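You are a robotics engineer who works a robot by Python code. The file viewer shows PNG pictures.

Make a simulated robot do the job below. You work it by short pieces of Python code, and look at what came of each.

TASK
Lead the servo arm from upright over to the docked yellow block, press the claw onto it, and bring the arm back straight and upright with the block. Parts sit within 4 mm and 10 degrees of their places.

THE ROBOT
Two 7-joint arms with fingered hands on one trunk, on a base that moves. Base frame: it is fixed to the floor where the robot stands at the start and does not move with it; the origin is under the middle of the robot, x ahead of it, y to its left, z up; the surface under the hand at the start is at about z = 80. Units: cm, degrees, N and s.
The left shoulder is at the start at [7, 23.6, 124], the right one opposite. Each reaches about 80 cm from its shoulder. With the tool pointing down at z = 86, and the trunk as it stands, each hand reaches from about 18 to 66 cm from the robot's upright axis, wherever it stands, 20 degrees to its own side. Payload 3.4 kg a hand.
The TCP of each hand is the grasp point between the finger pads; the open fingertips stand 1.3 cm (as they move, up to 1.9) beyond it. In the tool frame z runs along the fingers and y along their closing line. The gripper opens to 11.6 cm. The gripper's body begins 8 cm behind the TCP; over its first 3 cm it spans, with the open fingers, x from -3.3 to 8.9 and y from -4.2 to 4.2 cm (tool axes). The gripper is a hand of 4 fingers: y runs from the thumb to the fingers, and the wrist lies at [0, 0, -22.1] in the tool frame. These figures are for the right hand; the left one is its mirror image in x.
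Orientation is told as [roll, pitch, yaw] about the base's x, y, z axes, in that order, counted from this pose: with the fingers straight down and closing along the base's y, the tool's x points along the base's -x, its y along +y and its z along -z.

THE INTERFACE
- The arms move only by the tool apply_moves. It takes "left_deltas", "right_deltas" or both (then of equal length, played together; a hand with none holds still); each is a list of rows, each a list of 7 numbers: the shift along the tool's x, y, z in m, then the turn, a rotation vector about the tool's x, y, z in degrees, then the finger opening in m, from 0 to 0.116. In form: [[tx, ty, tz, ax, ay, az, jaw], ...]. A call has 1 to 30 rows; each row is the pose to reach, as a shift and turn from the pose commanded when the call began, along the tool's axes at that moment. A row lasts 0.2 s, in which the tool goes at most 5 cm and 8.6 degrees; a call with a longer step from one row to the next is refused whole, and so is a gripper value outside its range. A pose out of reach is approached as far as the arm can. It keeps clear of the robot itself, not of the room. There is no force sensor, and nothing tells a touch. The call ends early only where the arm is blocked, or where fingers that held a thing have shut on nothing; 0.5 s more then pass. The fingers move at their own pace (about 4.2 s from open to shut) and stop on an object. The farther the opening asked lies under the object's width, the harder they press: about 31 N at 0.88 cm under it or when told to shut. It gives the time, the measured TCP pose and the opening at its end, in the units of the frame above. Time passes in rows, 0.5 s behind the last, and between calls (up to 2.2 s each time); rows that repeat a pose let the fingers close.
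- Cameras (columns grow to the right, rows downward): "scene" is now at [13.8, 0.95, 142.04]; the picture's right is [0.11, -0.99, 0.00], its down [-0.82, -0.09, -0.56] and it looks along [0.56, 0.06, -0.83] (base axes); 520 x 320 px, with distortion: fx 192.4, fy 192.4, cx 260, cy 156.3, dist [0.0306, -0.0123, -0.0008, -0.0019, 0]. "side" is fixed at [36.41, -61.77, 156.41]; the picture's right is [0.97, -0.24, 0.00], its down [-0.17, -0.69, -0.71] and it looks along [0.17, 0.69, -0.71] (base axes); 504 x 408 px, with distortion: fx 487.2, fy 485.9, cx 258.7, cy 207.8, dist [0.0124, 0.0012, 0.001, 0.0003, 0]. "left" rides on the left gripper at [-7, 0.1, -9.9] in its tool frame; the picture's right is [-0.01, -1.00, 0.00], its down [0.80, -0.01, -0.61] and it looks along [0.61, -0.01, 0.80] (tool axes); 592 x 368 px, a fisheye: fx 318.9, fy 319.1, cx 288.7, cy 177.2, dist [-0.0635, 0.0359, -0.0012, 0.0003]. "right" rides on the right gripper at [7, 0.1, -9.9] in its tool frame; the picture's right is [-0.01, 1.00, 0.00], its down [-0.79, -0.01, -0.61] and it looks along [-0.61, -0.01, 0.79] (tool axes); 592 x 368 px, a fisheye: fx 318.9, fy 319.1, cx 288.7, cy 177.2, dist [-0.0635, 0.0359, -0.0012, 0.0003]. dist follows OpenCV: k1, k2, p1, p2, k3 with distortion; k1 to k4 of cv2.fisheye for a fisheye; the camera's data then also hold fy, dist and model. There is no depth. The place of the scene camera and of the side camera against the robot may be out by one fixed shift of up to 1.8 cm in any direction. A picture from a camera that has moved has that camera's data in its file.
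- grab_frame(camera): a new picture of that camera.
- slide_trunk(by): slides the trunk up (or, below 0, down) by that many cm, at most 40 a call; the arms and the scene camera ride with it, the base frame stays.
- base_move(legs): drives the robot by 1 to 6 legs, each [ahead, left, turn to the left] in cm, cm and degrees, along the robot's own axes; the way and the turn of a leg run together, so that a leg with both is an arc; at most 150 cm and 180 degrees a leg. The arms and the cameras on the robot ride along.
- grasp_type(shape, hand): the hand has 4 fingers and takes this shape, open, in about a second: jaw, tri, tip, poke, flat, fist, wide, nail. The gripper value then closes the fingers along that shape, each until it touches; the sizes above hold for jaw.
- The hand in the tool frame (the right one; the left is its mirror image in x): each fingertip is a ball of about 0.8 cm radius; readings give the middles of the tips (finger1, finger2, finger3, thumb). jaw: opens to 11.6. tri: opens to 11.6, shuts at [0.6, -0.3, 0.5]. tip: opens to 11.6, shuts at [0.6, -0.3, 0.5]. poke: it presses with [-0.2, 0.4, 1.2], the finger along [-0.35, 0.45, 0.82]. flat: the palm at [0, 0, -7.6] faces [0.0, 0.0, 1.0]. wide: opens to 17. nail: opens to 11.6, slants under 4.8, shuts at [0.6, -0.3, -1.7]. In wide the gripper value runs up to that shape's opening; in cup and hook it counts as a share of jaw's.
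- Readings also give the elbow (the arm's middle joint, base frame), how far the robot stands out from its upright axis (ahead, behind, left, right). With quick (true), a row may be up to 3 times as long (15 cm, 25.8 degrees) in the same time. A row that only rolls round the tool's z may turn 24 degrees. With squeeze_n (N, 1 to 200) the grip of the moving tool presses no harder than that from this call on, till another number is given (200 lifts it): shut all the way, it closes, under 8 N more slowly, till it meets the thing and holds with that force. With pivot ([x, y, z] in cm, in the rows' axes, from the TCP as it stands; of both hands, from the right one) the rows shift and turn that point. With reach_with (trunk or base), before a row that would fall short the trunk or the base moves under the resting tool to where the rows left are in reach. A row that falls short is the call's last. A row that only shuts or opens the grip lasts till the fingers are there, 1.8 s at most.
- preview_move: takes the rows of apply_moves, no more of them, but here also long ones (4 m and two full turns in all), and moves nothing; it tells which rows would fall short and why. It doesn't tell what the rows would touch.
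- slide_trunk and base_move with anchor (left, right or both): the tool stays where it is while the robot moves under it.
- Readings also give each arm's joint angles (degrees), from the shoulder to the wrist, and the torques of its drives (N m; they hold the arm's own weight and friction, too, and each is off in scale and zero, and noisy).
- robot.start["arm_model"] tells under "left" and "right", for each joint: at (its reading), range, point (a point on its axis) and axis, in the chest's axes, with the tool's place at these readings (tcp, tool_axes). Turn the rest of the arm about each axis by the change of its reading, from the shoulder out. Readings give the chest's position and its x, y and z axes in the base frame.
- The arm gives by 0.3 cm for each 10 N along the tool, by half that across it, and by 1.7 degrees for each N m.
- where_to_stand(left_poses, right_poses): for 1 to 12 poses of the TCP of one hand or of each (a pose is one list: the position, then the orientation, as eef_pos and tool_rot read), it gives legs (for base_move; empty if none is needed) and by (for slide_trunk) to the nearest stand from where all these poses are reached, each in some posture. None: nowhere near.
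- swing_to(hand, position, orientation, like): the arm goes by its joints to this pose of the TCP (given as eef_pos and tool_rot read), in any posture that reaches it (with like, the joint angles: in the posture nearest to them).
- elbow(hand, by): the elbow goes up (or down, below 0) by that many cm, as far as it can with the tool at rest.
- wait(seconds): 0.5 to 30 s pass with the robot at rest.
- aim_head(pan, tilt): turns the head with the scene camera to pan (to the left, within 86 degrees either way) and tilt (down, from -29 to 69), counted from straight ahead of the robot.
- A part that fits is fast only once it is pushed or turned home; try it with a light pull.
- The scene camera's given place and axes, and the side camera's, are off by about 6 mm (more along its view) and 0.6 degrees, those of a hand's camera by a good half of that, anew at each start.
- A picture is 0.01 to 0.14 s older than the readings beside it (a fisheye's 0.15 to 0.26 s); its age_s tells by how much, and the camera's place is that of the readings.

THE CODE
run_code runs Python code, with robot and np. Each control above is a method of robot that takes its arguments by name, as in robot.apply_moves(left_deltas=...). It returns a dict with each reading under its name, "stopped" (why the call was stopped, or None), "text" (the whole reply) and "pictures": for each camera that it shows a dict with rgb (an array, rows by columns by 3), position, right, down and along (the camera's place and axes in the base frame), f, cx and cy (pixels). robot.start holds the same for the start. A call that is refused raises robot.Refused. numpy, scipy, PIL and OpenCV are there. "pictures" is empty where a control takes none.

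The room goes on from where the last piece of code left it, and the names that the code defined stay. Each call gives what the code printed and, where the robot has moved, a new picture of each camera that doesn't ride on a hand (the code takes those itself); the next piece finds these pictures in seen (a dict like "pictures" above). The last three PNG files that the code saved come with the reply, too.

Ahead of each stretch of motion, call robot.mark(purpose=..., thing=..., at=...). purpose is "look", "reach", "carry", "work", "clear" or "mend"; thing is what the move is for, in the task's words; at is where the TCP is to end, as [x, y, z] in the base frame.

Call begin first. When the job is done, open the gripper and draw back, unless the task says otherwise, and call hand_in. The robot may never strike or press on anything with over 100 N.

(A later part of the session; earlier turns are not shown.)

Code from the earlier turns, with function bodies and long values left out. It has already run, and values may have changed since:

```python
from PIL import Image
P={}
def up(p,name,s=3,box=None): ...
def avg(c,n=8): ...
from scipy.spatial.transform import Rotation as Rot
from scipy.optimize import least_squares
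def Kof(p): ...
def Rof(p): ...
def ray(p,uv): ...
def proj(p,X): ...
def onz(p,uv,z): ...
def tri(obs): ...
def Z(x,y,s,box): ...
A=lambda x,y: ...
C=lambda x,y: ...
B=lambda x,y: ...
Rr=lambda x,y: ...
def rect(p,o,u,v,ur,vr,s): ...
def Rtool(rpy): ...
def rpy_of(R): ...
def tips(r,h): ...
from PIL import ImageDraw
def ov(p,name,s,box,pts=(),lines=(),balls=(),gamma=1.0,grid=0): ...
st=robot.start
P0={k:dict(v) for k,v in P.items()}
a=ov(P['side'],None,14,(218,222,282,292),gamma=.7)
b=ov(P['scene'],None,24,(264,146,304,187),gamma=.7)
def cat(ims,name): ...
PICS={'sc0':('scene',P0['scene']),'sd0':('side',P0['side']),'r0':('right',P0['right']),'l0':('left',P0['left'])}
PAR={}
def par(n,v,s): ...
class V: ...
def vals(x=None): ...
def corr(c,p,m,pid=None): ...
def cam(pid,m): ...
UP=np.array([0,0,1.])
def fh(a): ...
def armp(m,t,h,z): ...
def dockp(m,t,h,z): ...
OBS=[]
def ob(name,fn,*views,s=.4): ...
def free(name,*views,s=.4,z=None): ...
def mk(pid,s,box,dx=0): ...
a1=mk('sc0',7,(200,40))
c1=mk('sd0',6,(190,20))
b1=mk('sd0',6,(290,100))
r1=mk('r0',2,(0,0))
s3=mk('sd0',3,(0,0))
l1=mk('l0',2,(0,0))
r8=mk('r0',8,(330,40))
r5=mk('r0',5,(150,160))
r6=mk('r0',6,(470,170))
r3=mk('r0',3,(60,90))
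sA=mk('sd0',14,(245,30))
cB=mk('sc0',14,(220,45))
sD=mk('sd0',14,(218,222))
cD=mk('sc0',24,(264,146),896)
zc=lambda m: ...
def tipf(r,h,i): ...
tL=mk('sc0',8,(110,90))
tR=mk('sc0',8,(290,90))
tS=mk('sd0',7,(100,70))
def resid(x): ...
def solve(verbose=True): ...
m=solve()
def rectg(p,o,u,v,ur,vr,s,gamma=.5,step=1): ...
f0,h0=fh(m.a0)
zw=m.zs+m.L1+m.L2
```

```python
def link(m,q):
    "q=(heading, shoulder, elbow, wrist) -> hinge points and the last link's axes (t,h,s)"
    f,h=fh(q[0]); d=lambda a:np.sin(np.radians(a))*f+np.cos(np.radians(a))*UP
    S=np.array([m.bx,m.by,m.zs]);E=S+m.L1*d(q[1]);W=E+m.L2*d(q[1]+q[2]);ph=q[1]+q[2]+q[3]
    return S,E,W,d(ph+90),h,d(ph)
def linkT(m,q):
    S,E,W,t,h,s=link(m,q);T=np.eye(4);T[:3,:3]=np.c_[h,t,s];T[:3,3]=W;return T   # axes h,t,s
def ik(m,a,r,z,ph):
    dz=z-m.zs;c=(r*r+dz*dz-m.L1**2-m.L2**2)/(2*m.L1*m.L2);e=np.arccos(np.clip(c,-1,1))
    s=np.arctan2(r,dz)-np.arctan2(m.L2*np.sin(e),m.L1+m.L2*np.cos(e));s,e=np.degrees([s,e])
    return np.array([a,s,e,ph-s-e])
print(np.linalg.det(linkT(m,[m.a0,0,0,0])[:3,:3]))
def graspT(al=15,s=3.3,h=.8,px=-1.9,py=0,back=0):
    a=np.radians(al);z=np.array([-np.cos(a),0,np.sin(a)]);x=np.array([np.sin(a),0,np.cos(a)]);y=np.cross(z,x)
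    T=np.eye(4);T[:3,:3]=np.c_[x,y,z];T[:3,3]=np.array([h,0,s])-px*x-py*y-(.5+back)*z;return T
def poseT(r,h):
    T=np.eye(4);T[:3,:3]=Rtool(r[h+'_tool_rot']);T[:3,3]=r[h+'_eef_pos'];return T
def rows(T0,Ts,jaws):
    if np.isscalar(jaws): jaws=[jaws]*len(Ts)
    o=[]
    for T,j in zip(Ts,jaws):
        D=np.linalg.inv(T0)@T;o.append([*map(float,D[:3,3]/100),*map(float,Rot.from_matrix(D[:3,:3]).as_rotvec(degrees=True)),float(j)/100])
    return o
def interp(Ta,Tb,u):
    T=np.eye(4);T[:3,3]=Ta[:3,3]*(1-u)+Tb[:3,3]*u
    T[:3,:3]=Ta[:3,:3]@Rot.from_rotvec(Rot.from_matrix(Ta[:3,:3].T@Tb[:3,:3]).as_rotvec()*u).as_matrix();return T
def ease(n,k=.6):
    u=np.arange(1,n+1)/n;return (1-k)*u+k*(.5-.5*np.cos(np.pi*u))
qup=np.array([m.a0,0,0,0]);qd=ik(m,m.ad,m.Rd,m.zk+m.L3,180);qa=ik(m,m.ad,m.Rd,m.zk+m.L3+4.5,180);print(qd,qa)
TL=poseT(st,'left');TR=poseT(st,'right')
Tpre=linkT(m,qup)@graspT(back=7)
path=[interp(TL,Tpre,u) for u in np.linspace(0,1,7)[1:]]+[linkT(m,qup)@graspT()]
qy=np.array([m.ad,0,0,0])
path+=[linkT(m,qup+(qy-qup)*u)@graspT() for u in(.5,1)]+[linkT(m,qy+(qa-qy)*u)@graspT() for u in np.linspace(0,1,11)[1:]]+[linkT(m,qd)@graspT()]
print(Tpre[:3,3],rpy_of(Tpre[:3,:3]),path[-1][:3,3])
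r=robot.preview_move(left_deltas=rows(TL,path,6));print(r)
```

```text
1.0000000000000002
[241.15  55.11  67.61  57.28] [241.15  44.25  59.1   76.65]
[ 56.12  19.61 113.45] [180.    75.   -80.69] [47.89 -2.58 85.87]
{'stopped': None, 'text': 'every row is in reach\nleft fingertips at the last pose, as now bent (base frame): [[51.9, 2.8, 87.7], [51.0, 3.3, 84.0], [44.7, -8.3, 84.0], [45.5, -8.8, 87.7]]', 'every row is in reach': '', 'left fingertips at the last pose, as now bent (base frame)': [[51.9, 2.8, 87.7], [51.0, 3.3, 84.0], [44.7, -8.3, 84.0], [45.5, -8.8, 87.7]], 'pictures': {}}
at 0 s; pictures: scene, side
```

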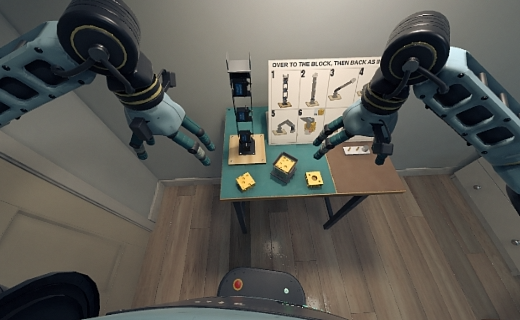

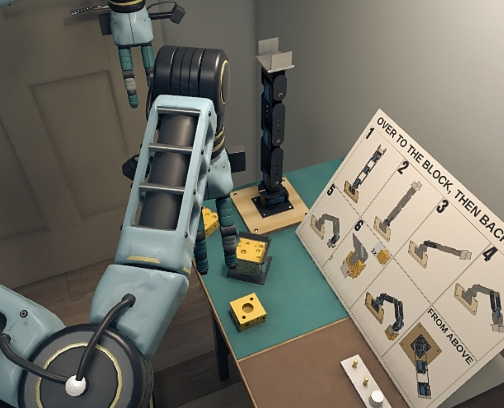

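```python
sc=cam('sc0',m)
for uv in [(165,186),(215,182),(150,235),(130,305),(430,180),(460,235)]: print(uv,onz(sc,uv,0))
print(onz(sc,Z(183,473,7,(200,40)),80))
AM=st['arm_model']
def fk(h,q,r):
    a=AM[h];T=np.eye(4);T[:3,:3]=np.array(r['chest axes']).T;T[:3,3]=r['chest position'];pts=[];axs=[]
    for i in range(7):
        p=np.array(a['point'][i]);ax=np.array(a['axis'][i]);ax/=np.linalg.norm(ax)
        pts.append(T[:3,:3]@p+T[:3,3]);axs.append(T[:3,:3]@ax)
        R=Rot.from_rotvec(ax*np.radians(q[i]-a['at'][i])).as_matrix();D=np.eye(4);D[:3,:3]=R;D[:3,3]=p-R@p;T=T@D
    E=np.eye(4);E[:3,:3]=np.array(a['tool_axes']).T;E[:3,3]=a['tcp']
    return T@E,np.array(pts),np.array(axs)
print(fk('left',st['left_joint angles'],st)[0])
def simik(h,Ts,r,q=None):
    q=np.array(r[h+'_joint angles']) if q is None else q;rg=np.array(AM[h]['range']);mid=rg.mean(1);hw=(rg[:,1]-rg[:,0])/2
    for T in Ts:
        q0=np.clip(q,rg[:,0]+.01,rg[:,1]-.01)
        def f(q):
            E=fk(h,q,r)[0];return np.r_[E[:3,3]-T[:3,3],Rot.from_matrix(E[:3,:3].T@T[:3,:3]).as_rotvec(degrees=True)*.3,(q-q0)*.004,.15*((q-mid)/hw)**4]
        q=least_squares(f,q0,bounds=(rg[:,0],rg[:,1])).x;E,pts,_=fk(h,q,r)
        print(q.round(0),'elbow',pts[3].round(0),'wrist',pts[5].round(0),'tcp',T[:3,3].round(0))
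simik('left',path,st)
```

```text
(165, 186) [71.69 83.47  0.  ]
(215, 182) [79.48 44.99  0.  ]
(150, 235) [35.18 79.34  0.  ]
(130, 305) [-2.47 74.21  0.  ]
(430, 180) [ 101.04 -128.41    0.  ]
(460, 235) [  59.06 -133.16    0.  ]
[80.73 24.57 80.  ]
[[ -1.     0.    -0.    34.97]
 [  0.     1.    -0.    20.94]
 [  0.    -0.    -1.   109.04]
 [  0.     0.     0.     1.  ]]
[ 76.  62. -62. 113. -71. 101. -25.] elbow [ 22.  47. 122.] wrist [ 43.  27. 131.] tcp [ 39.  21. 110.]
[ 74.  60. -63.  96. -58.  98. -26.] elbow [ 22.  46. 121.] wrist [ 49.  32. 128.] tcp [ 42.  20. 110.]
[ 71.  57. -63.  80. -45.  96. -25.] elbow [ 23.  45. 120.] wrist [ 53.  37. 123.] tcp [ 46.  20. 111.]
[ 65.  54. -62.  69. -32.  93. -22.] elbow [ 24.  44. 118.] wrist [ 54.  41. 118.] tcp [ 49.  20. 112.]
[ 58.  51. -59.  64. -18.  86. -17.] elbow [ 24.  43. 115.] wrist [ 54.  42. 112.] tcp [ 53.  20. 113.]
[ 50.  50. -55.  66.  -5.  74. -13.] elbow [ 23.  43. 113.] wrist [ 53.  41. 108.] tcp [ 56.  20. 113.]
[ 53.  46. -57.  72.  -6.  64. -12.] elbow [ 24.  42. 113.] wrist [ 54.  34. 110.] tcp [ 57.  13. 115.]
[ 28.  53. -38. 103.  -1.  25. -27.] elbow [ 17.  45. 110.] wrist [ 44.  30. 110.] tcp [ 56.  13. 115.]
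[  7.  34. -22. 121. -18.  -8. -37.] elbow [ 12.  38. 101.] wrist [ 37.  22. 110.] tcp [ 56.  12. 115.]
[  9.  36. -28. 123. -26.  -9. -46.] elbow [ 13.  39. 102.] wrist [ 36.  20. 109.] tcp [ 54.   8. 115.]
[ 13.  39. -36. 124. -34. -11. -55.] elbow [ 14.  40. 103.] wrist [ 35.  18. 109.] tcp [ 52.   5. 114.]
[ 18.  42. -46. 124. -38. -15. -66.] elbow [ 16.  40. 104.] wrist [ 34.  16. 108.] tcp [ 50.   2. 112.]
[ 26.  44. -57. 124. -40. -20. -80.] elbow [ 18.  41. 105.] wrist [ 33.  15. 107.] tcp [ 49.  -1. 109.]
[ 33.  44. -68. 123. -39. -26. -96.] elbow [ 19.  41. 107.] wrist [ 32.  13. 106.] tcp [ 48.  -2. 106.]
[  39.   42.  -77.  121.  -38.  -31. -111.] elbow [ 21.  40. 107.] wrist [ 31.  11. 104.] tcp [ 47.  -4. 102.]
[  43.   40.  -86.  118.  -37.  -38. -126.] elbow [ 23.  39. 108.] wrist [ 30.  10. 102.] tcp [47. -4. 99.]
[  48.   37.  -94.  115.  -37.  -44. -140.] elbow [ 24.  38. 108.] wrist [ 30.   9. 100.] tcp [47. -4. 96.]
[  52.   34. -102.  111.  -37.  -51. -152.] elbow [ 26.  37. 109.] wrist [29.  8. 98.] tcp [47. -4. 93.]
[  57.   30. -110.  107.  -37.  -59. -162.] elbow [ 27.  35. 110.] wrist [29.  8. 96.] tcp [48. -3. 90.]
[  54.   26. -113.   97.  -43.  -58. -155.] elbow [ 27.  33. 108.] wrist [29.  8. 92.] tcp [48. -3. 86.]
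at 0 s; pictures: none, as the robot has not moved
```

```python
def lookT(c,at):
    c=np.array(c,float);d=np.array(at)-c;hd=np.arctan2(d[1],d[0]);pt=np.arctan2(d[2],np.hypot(d[0],d[1]))-np.radians(37.5)
    z=np.array([np.cos(hd)*np.cos(pt),np.sin(hd)*np.cos(pt),np.sin(pt)]);y=np.array([-np.sin(hd),np.cos(hd),0]);x=np.cross(y,z)
    T=np.eye(4);T[:3,:3]=np.c_[x,y,z];T[:3,3]=c+9.9*z-7*x;return T
TRp=lookT([29,-28,102],[53,2,96]);print(TRp[:3,3],rpy_of(TRp[:3,:3]))
print(robot.preview_move(right_deltas=rows(TR,[interp(TR,TRp,u) for u in(.25,.5,.75,1)],11.6))['text'])
simik('right',[interp(TR,TRp,u) for u in(.25,.5,.75,1)],st)
robot.mark(purpose='reach',thing='servo arm',at=[float(v) for v in (linkT(m,qup)@graspT())[:3,3]])
r=robot.grasp_type(shape='tip',hand='left');print(r['text'])
up(robot.grab_frame(camera='left')['pictures']['left'],'a.png',2)
```

```text
[ 36.43 -18.71  99.66] [  0.   -43.62  51.34]
right hand would fall short: row 3, 4 (row 3: joint 4 at its end (1 is at the shoulder); short by 1.1 cm and 8.0 degrees; the last pose is in reach with the trunk moved by 5.0 cm; with reach_with the robot looks for a place from which the rows are in reach)
right fingertips at the last pose, as now bent (base frame): [[30.6, -15.6, 98.0], [32.3, -13.4, 100.6], [42.6, -21.7, 100.7], [40.9, -23.8, 98.1]]
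[  62.   54.  -55.  129. -102.  100.  145.] elbow [ 23. -44. 117.] wrist [ 36. -19. 127.] tcp [ 40. -16. 105.]
[  55.   70.  -55.  140. -107.   80.  131.] elbow [ 17. -48. 119.] wrist [ 32. -22. 124.] tcp [ 39. -17. 103.]
[  49.   86.  -59.  144. -107.   55.  112.] elbow [ 11. -51. 122.] wrist [ 30. -27. 120.] tcp [ 38. -18. 101.]
[  44.   98.  -67.  144. -101.   28.   85.] elbow [  7. -51. 126.] wrist [ 27. -31. 116.] tcp [ 36. -19. 100.]
time_s: 0.9
left_eef_pos: [35.39, 20.92, 108.9]
left_tool_rot: [0.0, 0.1, 0.0]
left_grip_width: 11.6
left_shape: tip
left_fingertips: [[-1.91, 6.51, 0.52], [1.88, 6.56, 0.51], [1.87, -6.6, 0.55], [-1.89, -6.63, 0.49]]
left_joint angles: [76.3, 62.5, -60.3, 131.2, -83.1, 107.2, -21.8]
left_joint torques: [8.05, 1.63, 5.25, -0.51, -0.08, 0.05, 0.08]
left_elbow: [21.81, 46.73, 121.84]
right_eef_pos: [41.04, -15.36, 106.5]
right_tool_rot: [0.1, 0.2, 0.0]
right_grip_width: 11.59
right_shape: jaw
right_fingertips: [[1.85, 6.68, 0.48], [-1.91, 6.63, 0.47], [-1.98, -6.64, 0.48], [1.9, -6.61, 0.54]]
right_joint angles: [65.0, 41.5, -53.4, 117.0, -98.8, 115.1, 157.5]
right_joint torques: [10.51, 1.16, 5.0, 0.95, 0.08, -0.01, 0.04]
right_elbow: [27.46, -39.88, 116.48]
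trunk travel left (down, up): [-74.7, 19.3]
robot x, y, heading: [0.01, 0.12, -0.2]
stands out: [45.8, 26.3, 53.6, 47.3]
chest position: [0.19, 0.07, 124.08]
chest axes: [[1.0, 0.0, -0.0025], [0.0, 1.0, -0.0003], [0.0025, 0.0003, 1.0]]
head pan, tilt: [6.1, 55.6]
at 1 s; pictures: scene, side, a.png
```

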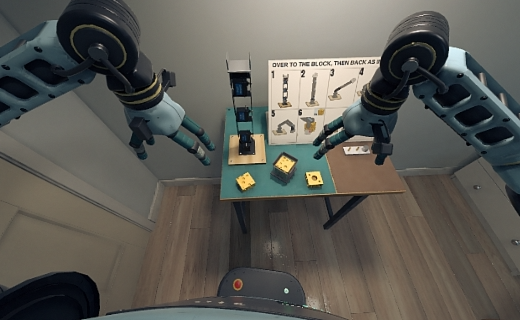

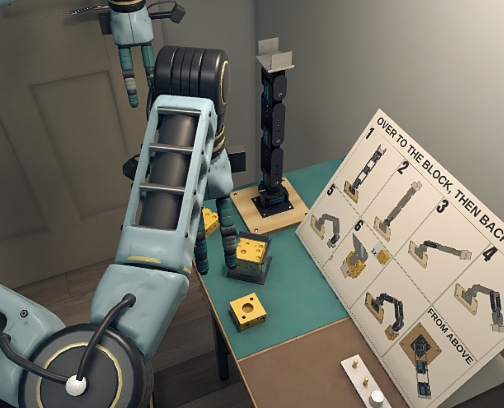

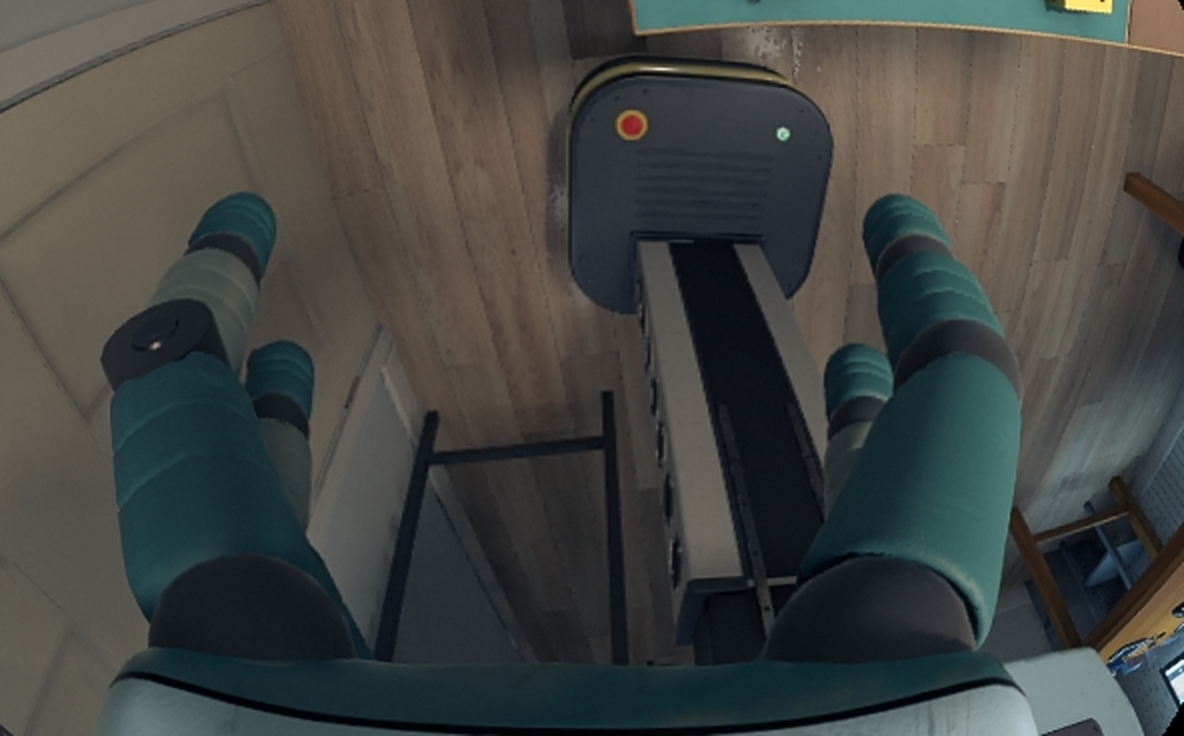

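```python
TRp=lookT([33,-29,97],[53,2,95]);print(TRp[:3,3],rpy_of(TRp[:3,:3]))
Tpre=linkT(m,qup)@graspT(back=8)
n=20;U=ease(n,.5)
RL=rows(TL,[interp(TL,Tpre,u) for u in U],[11.6-(11.6-5.6)*u for u in U]);RR=rows(TR,[interp(TR,TRp,u) for u in U],11.6)
pv=robot.preview_move(left_deltas=RL,right_deltas=RR)['text'];print(pv)
def brief(r):
    for k in('stopped','time_s','left_eef_pos','left_tool_rot','left_grip_width','left_fingertips','left_joint angles','left_joint torques','right_eef_pos','right_tool_rot','chest position'): print(k,r.get(k))
if 'short' not in pv:
    r=robot.apply_moves(left_deltas=RL,right_deltas=RR);brief(r);CL=Tpre;CR=TRp;st1=r
    P1={c:avg(c,5) for c in('left','right','scene','side')}
    up(P1['left'],'a.png',3);up(P1['right'],'b.png',3)
```

```text
[ 39.54 -18.86  95.87] [ -0.   -49.4   57.17]
every row is in reach
left fingertips at the last pose, as now bent (base frame): [[49.5, 18.6, 111.6], [49.3, 19.5, 115.3], [62.4, 21.7, 115.3], [62.5, 20.7, 111.6]]
right fingertips at the last pose, as now bent (base frame): [[33.5, -16.2, 94.1], [34.9, -14.1, 97.0], [46.0, -21.3, 97.1], [44.6, -23.3, 94.2]]
stopped None
time_s 6.4
left_eef_pos [55.89, 20.59, 113.28]
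left_tool_rot [179.3, 74.9, -81.3]
left_grip_width 5.54
left_fingertips [[-1.94, 3.64, 0.48], [1.99, 3.62, 0.51], [1.88, -3.54, 0.47], [-1.86, -3.6, 0.48]]
left_joint angles [43.9, 49.3, -44.4, 67.2, -11.7, 75.0, -8.9]
left_joint torques [10.55, 5.79, 5.6, 2.56, 0.77, 0.15, 0.06]
right_eef_pos [39.52, -19.14, 95.95]
right_tool_rot [-0.2, -49.3, 57.3]
chest position [0.14, 0.02, 124.03]
at 6 s; pictures: scene, side, a.png, b.png
```

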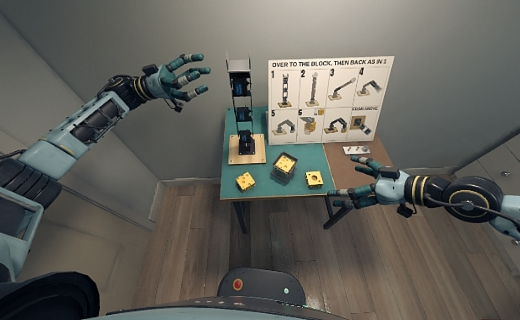

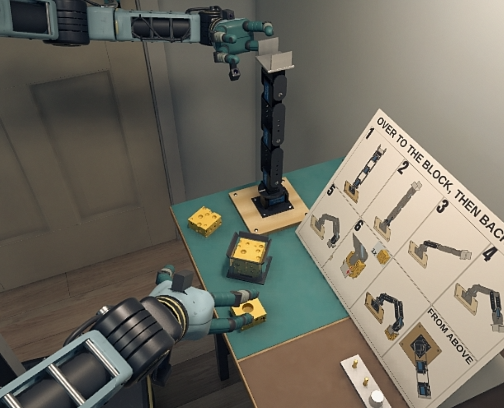

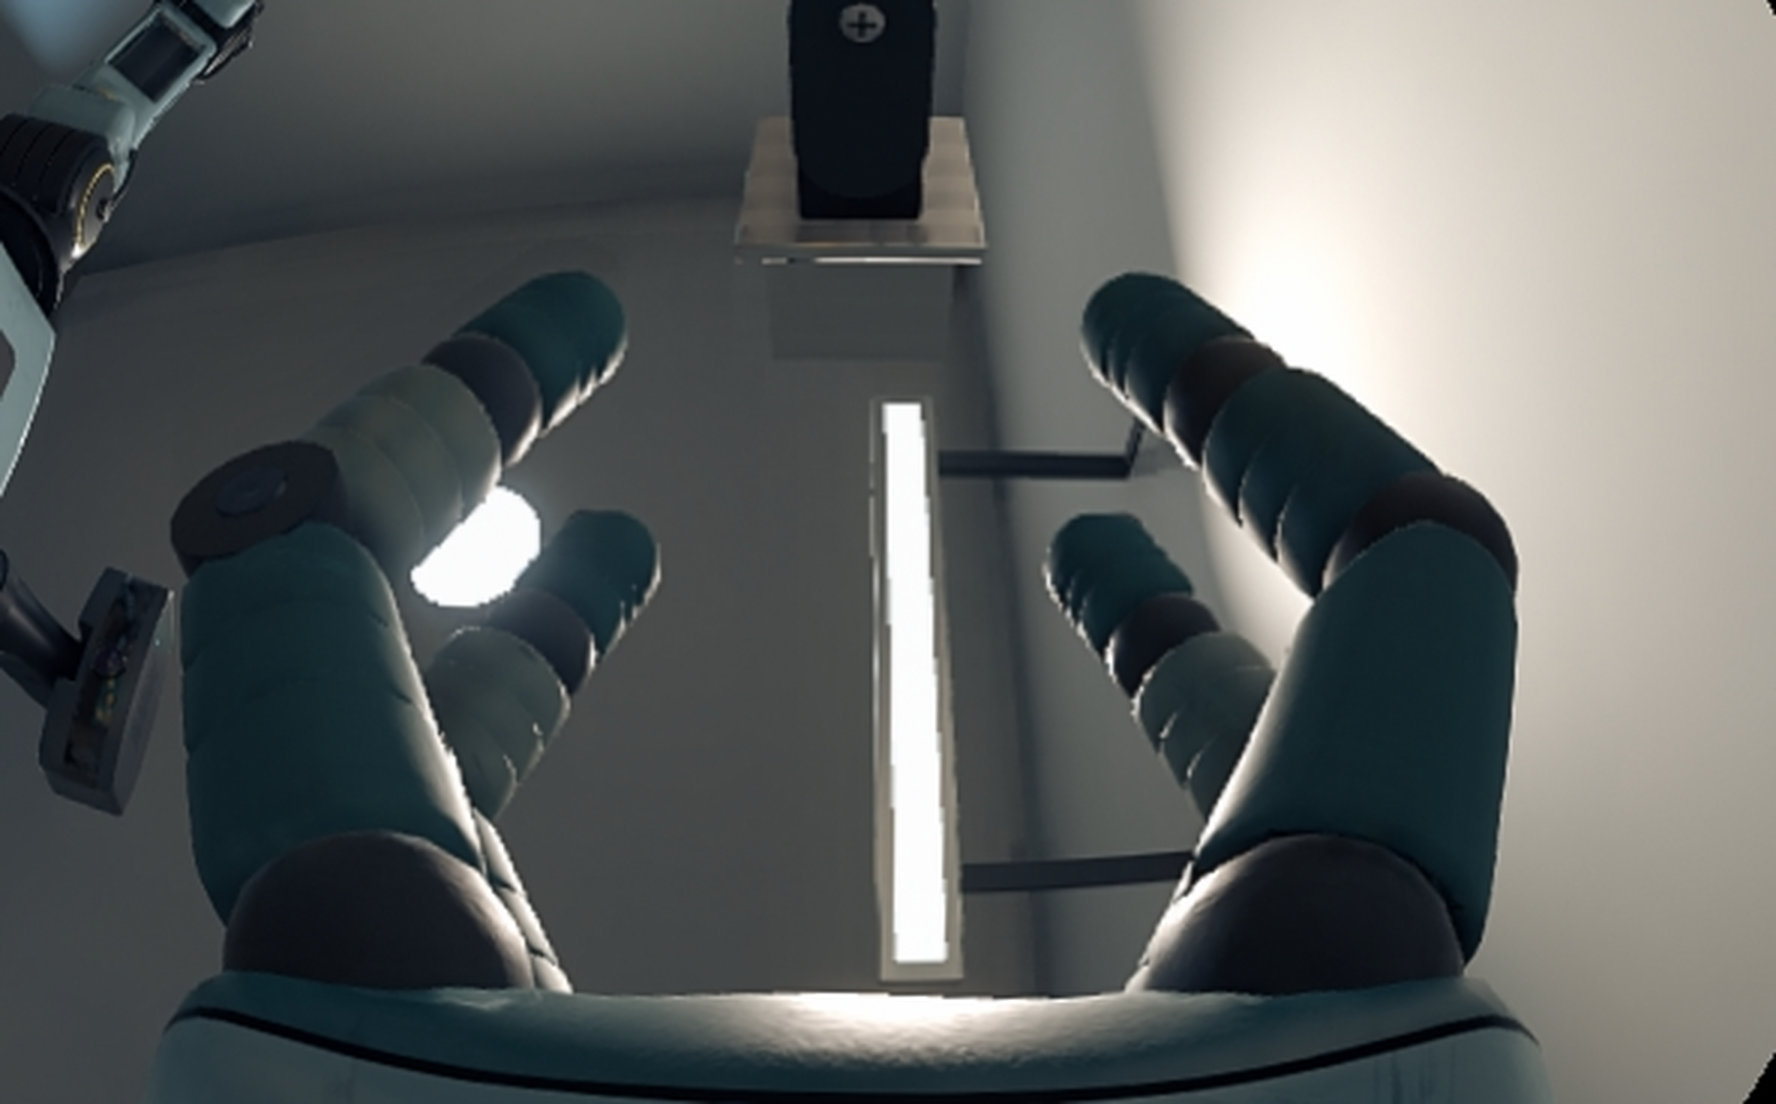

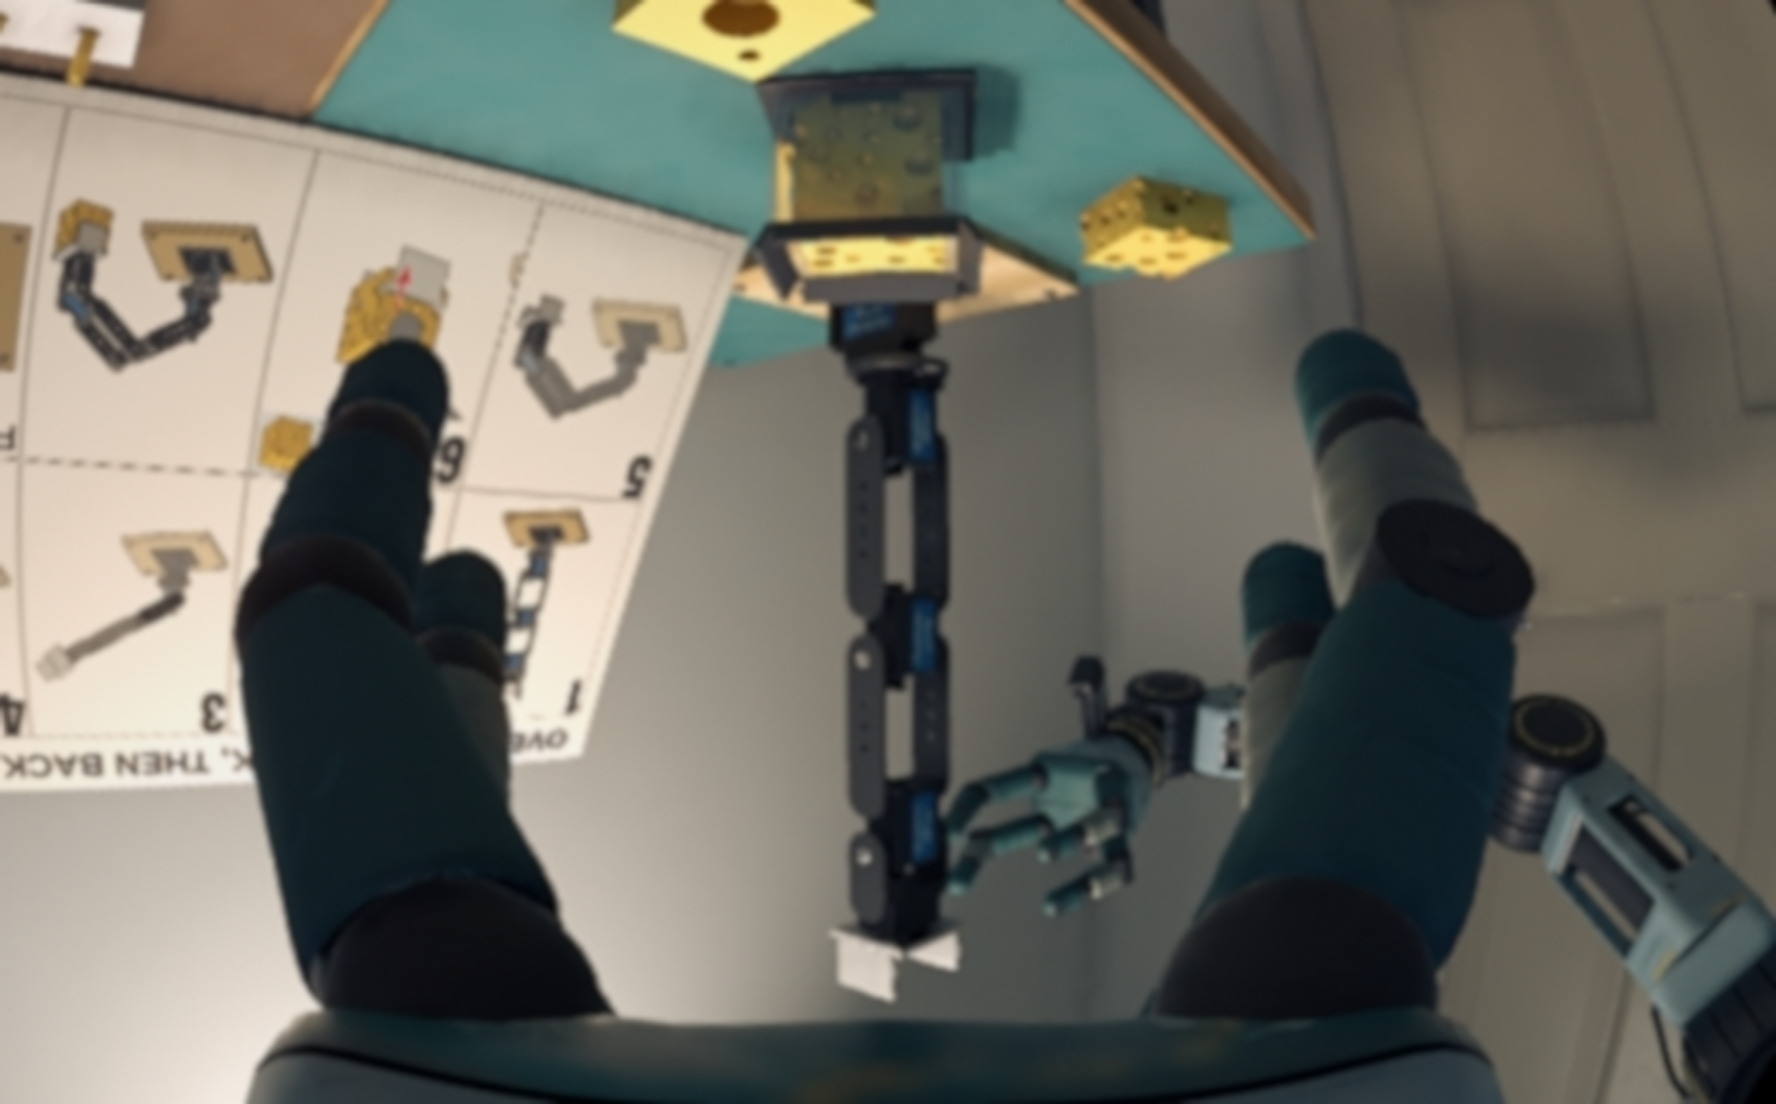

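```python
PICS.update({'sc1':('scene',P1['scene']),'sd1':('side',P1['side']),'r1':('right',P1['right']),'l1':('left',P1['left'])})
ov(P1['left'],'a.png',12,(235,0,340,130),gamma=.5)
ov(P1['right'],'b.png',12,(235,10,370,165),gamma=.6)
ov(P1['right'],'c.png',12,(265,185,385,345),gamma=.6)
```

```text
at 6 s; pictures: a.png, b.png, c.png
```

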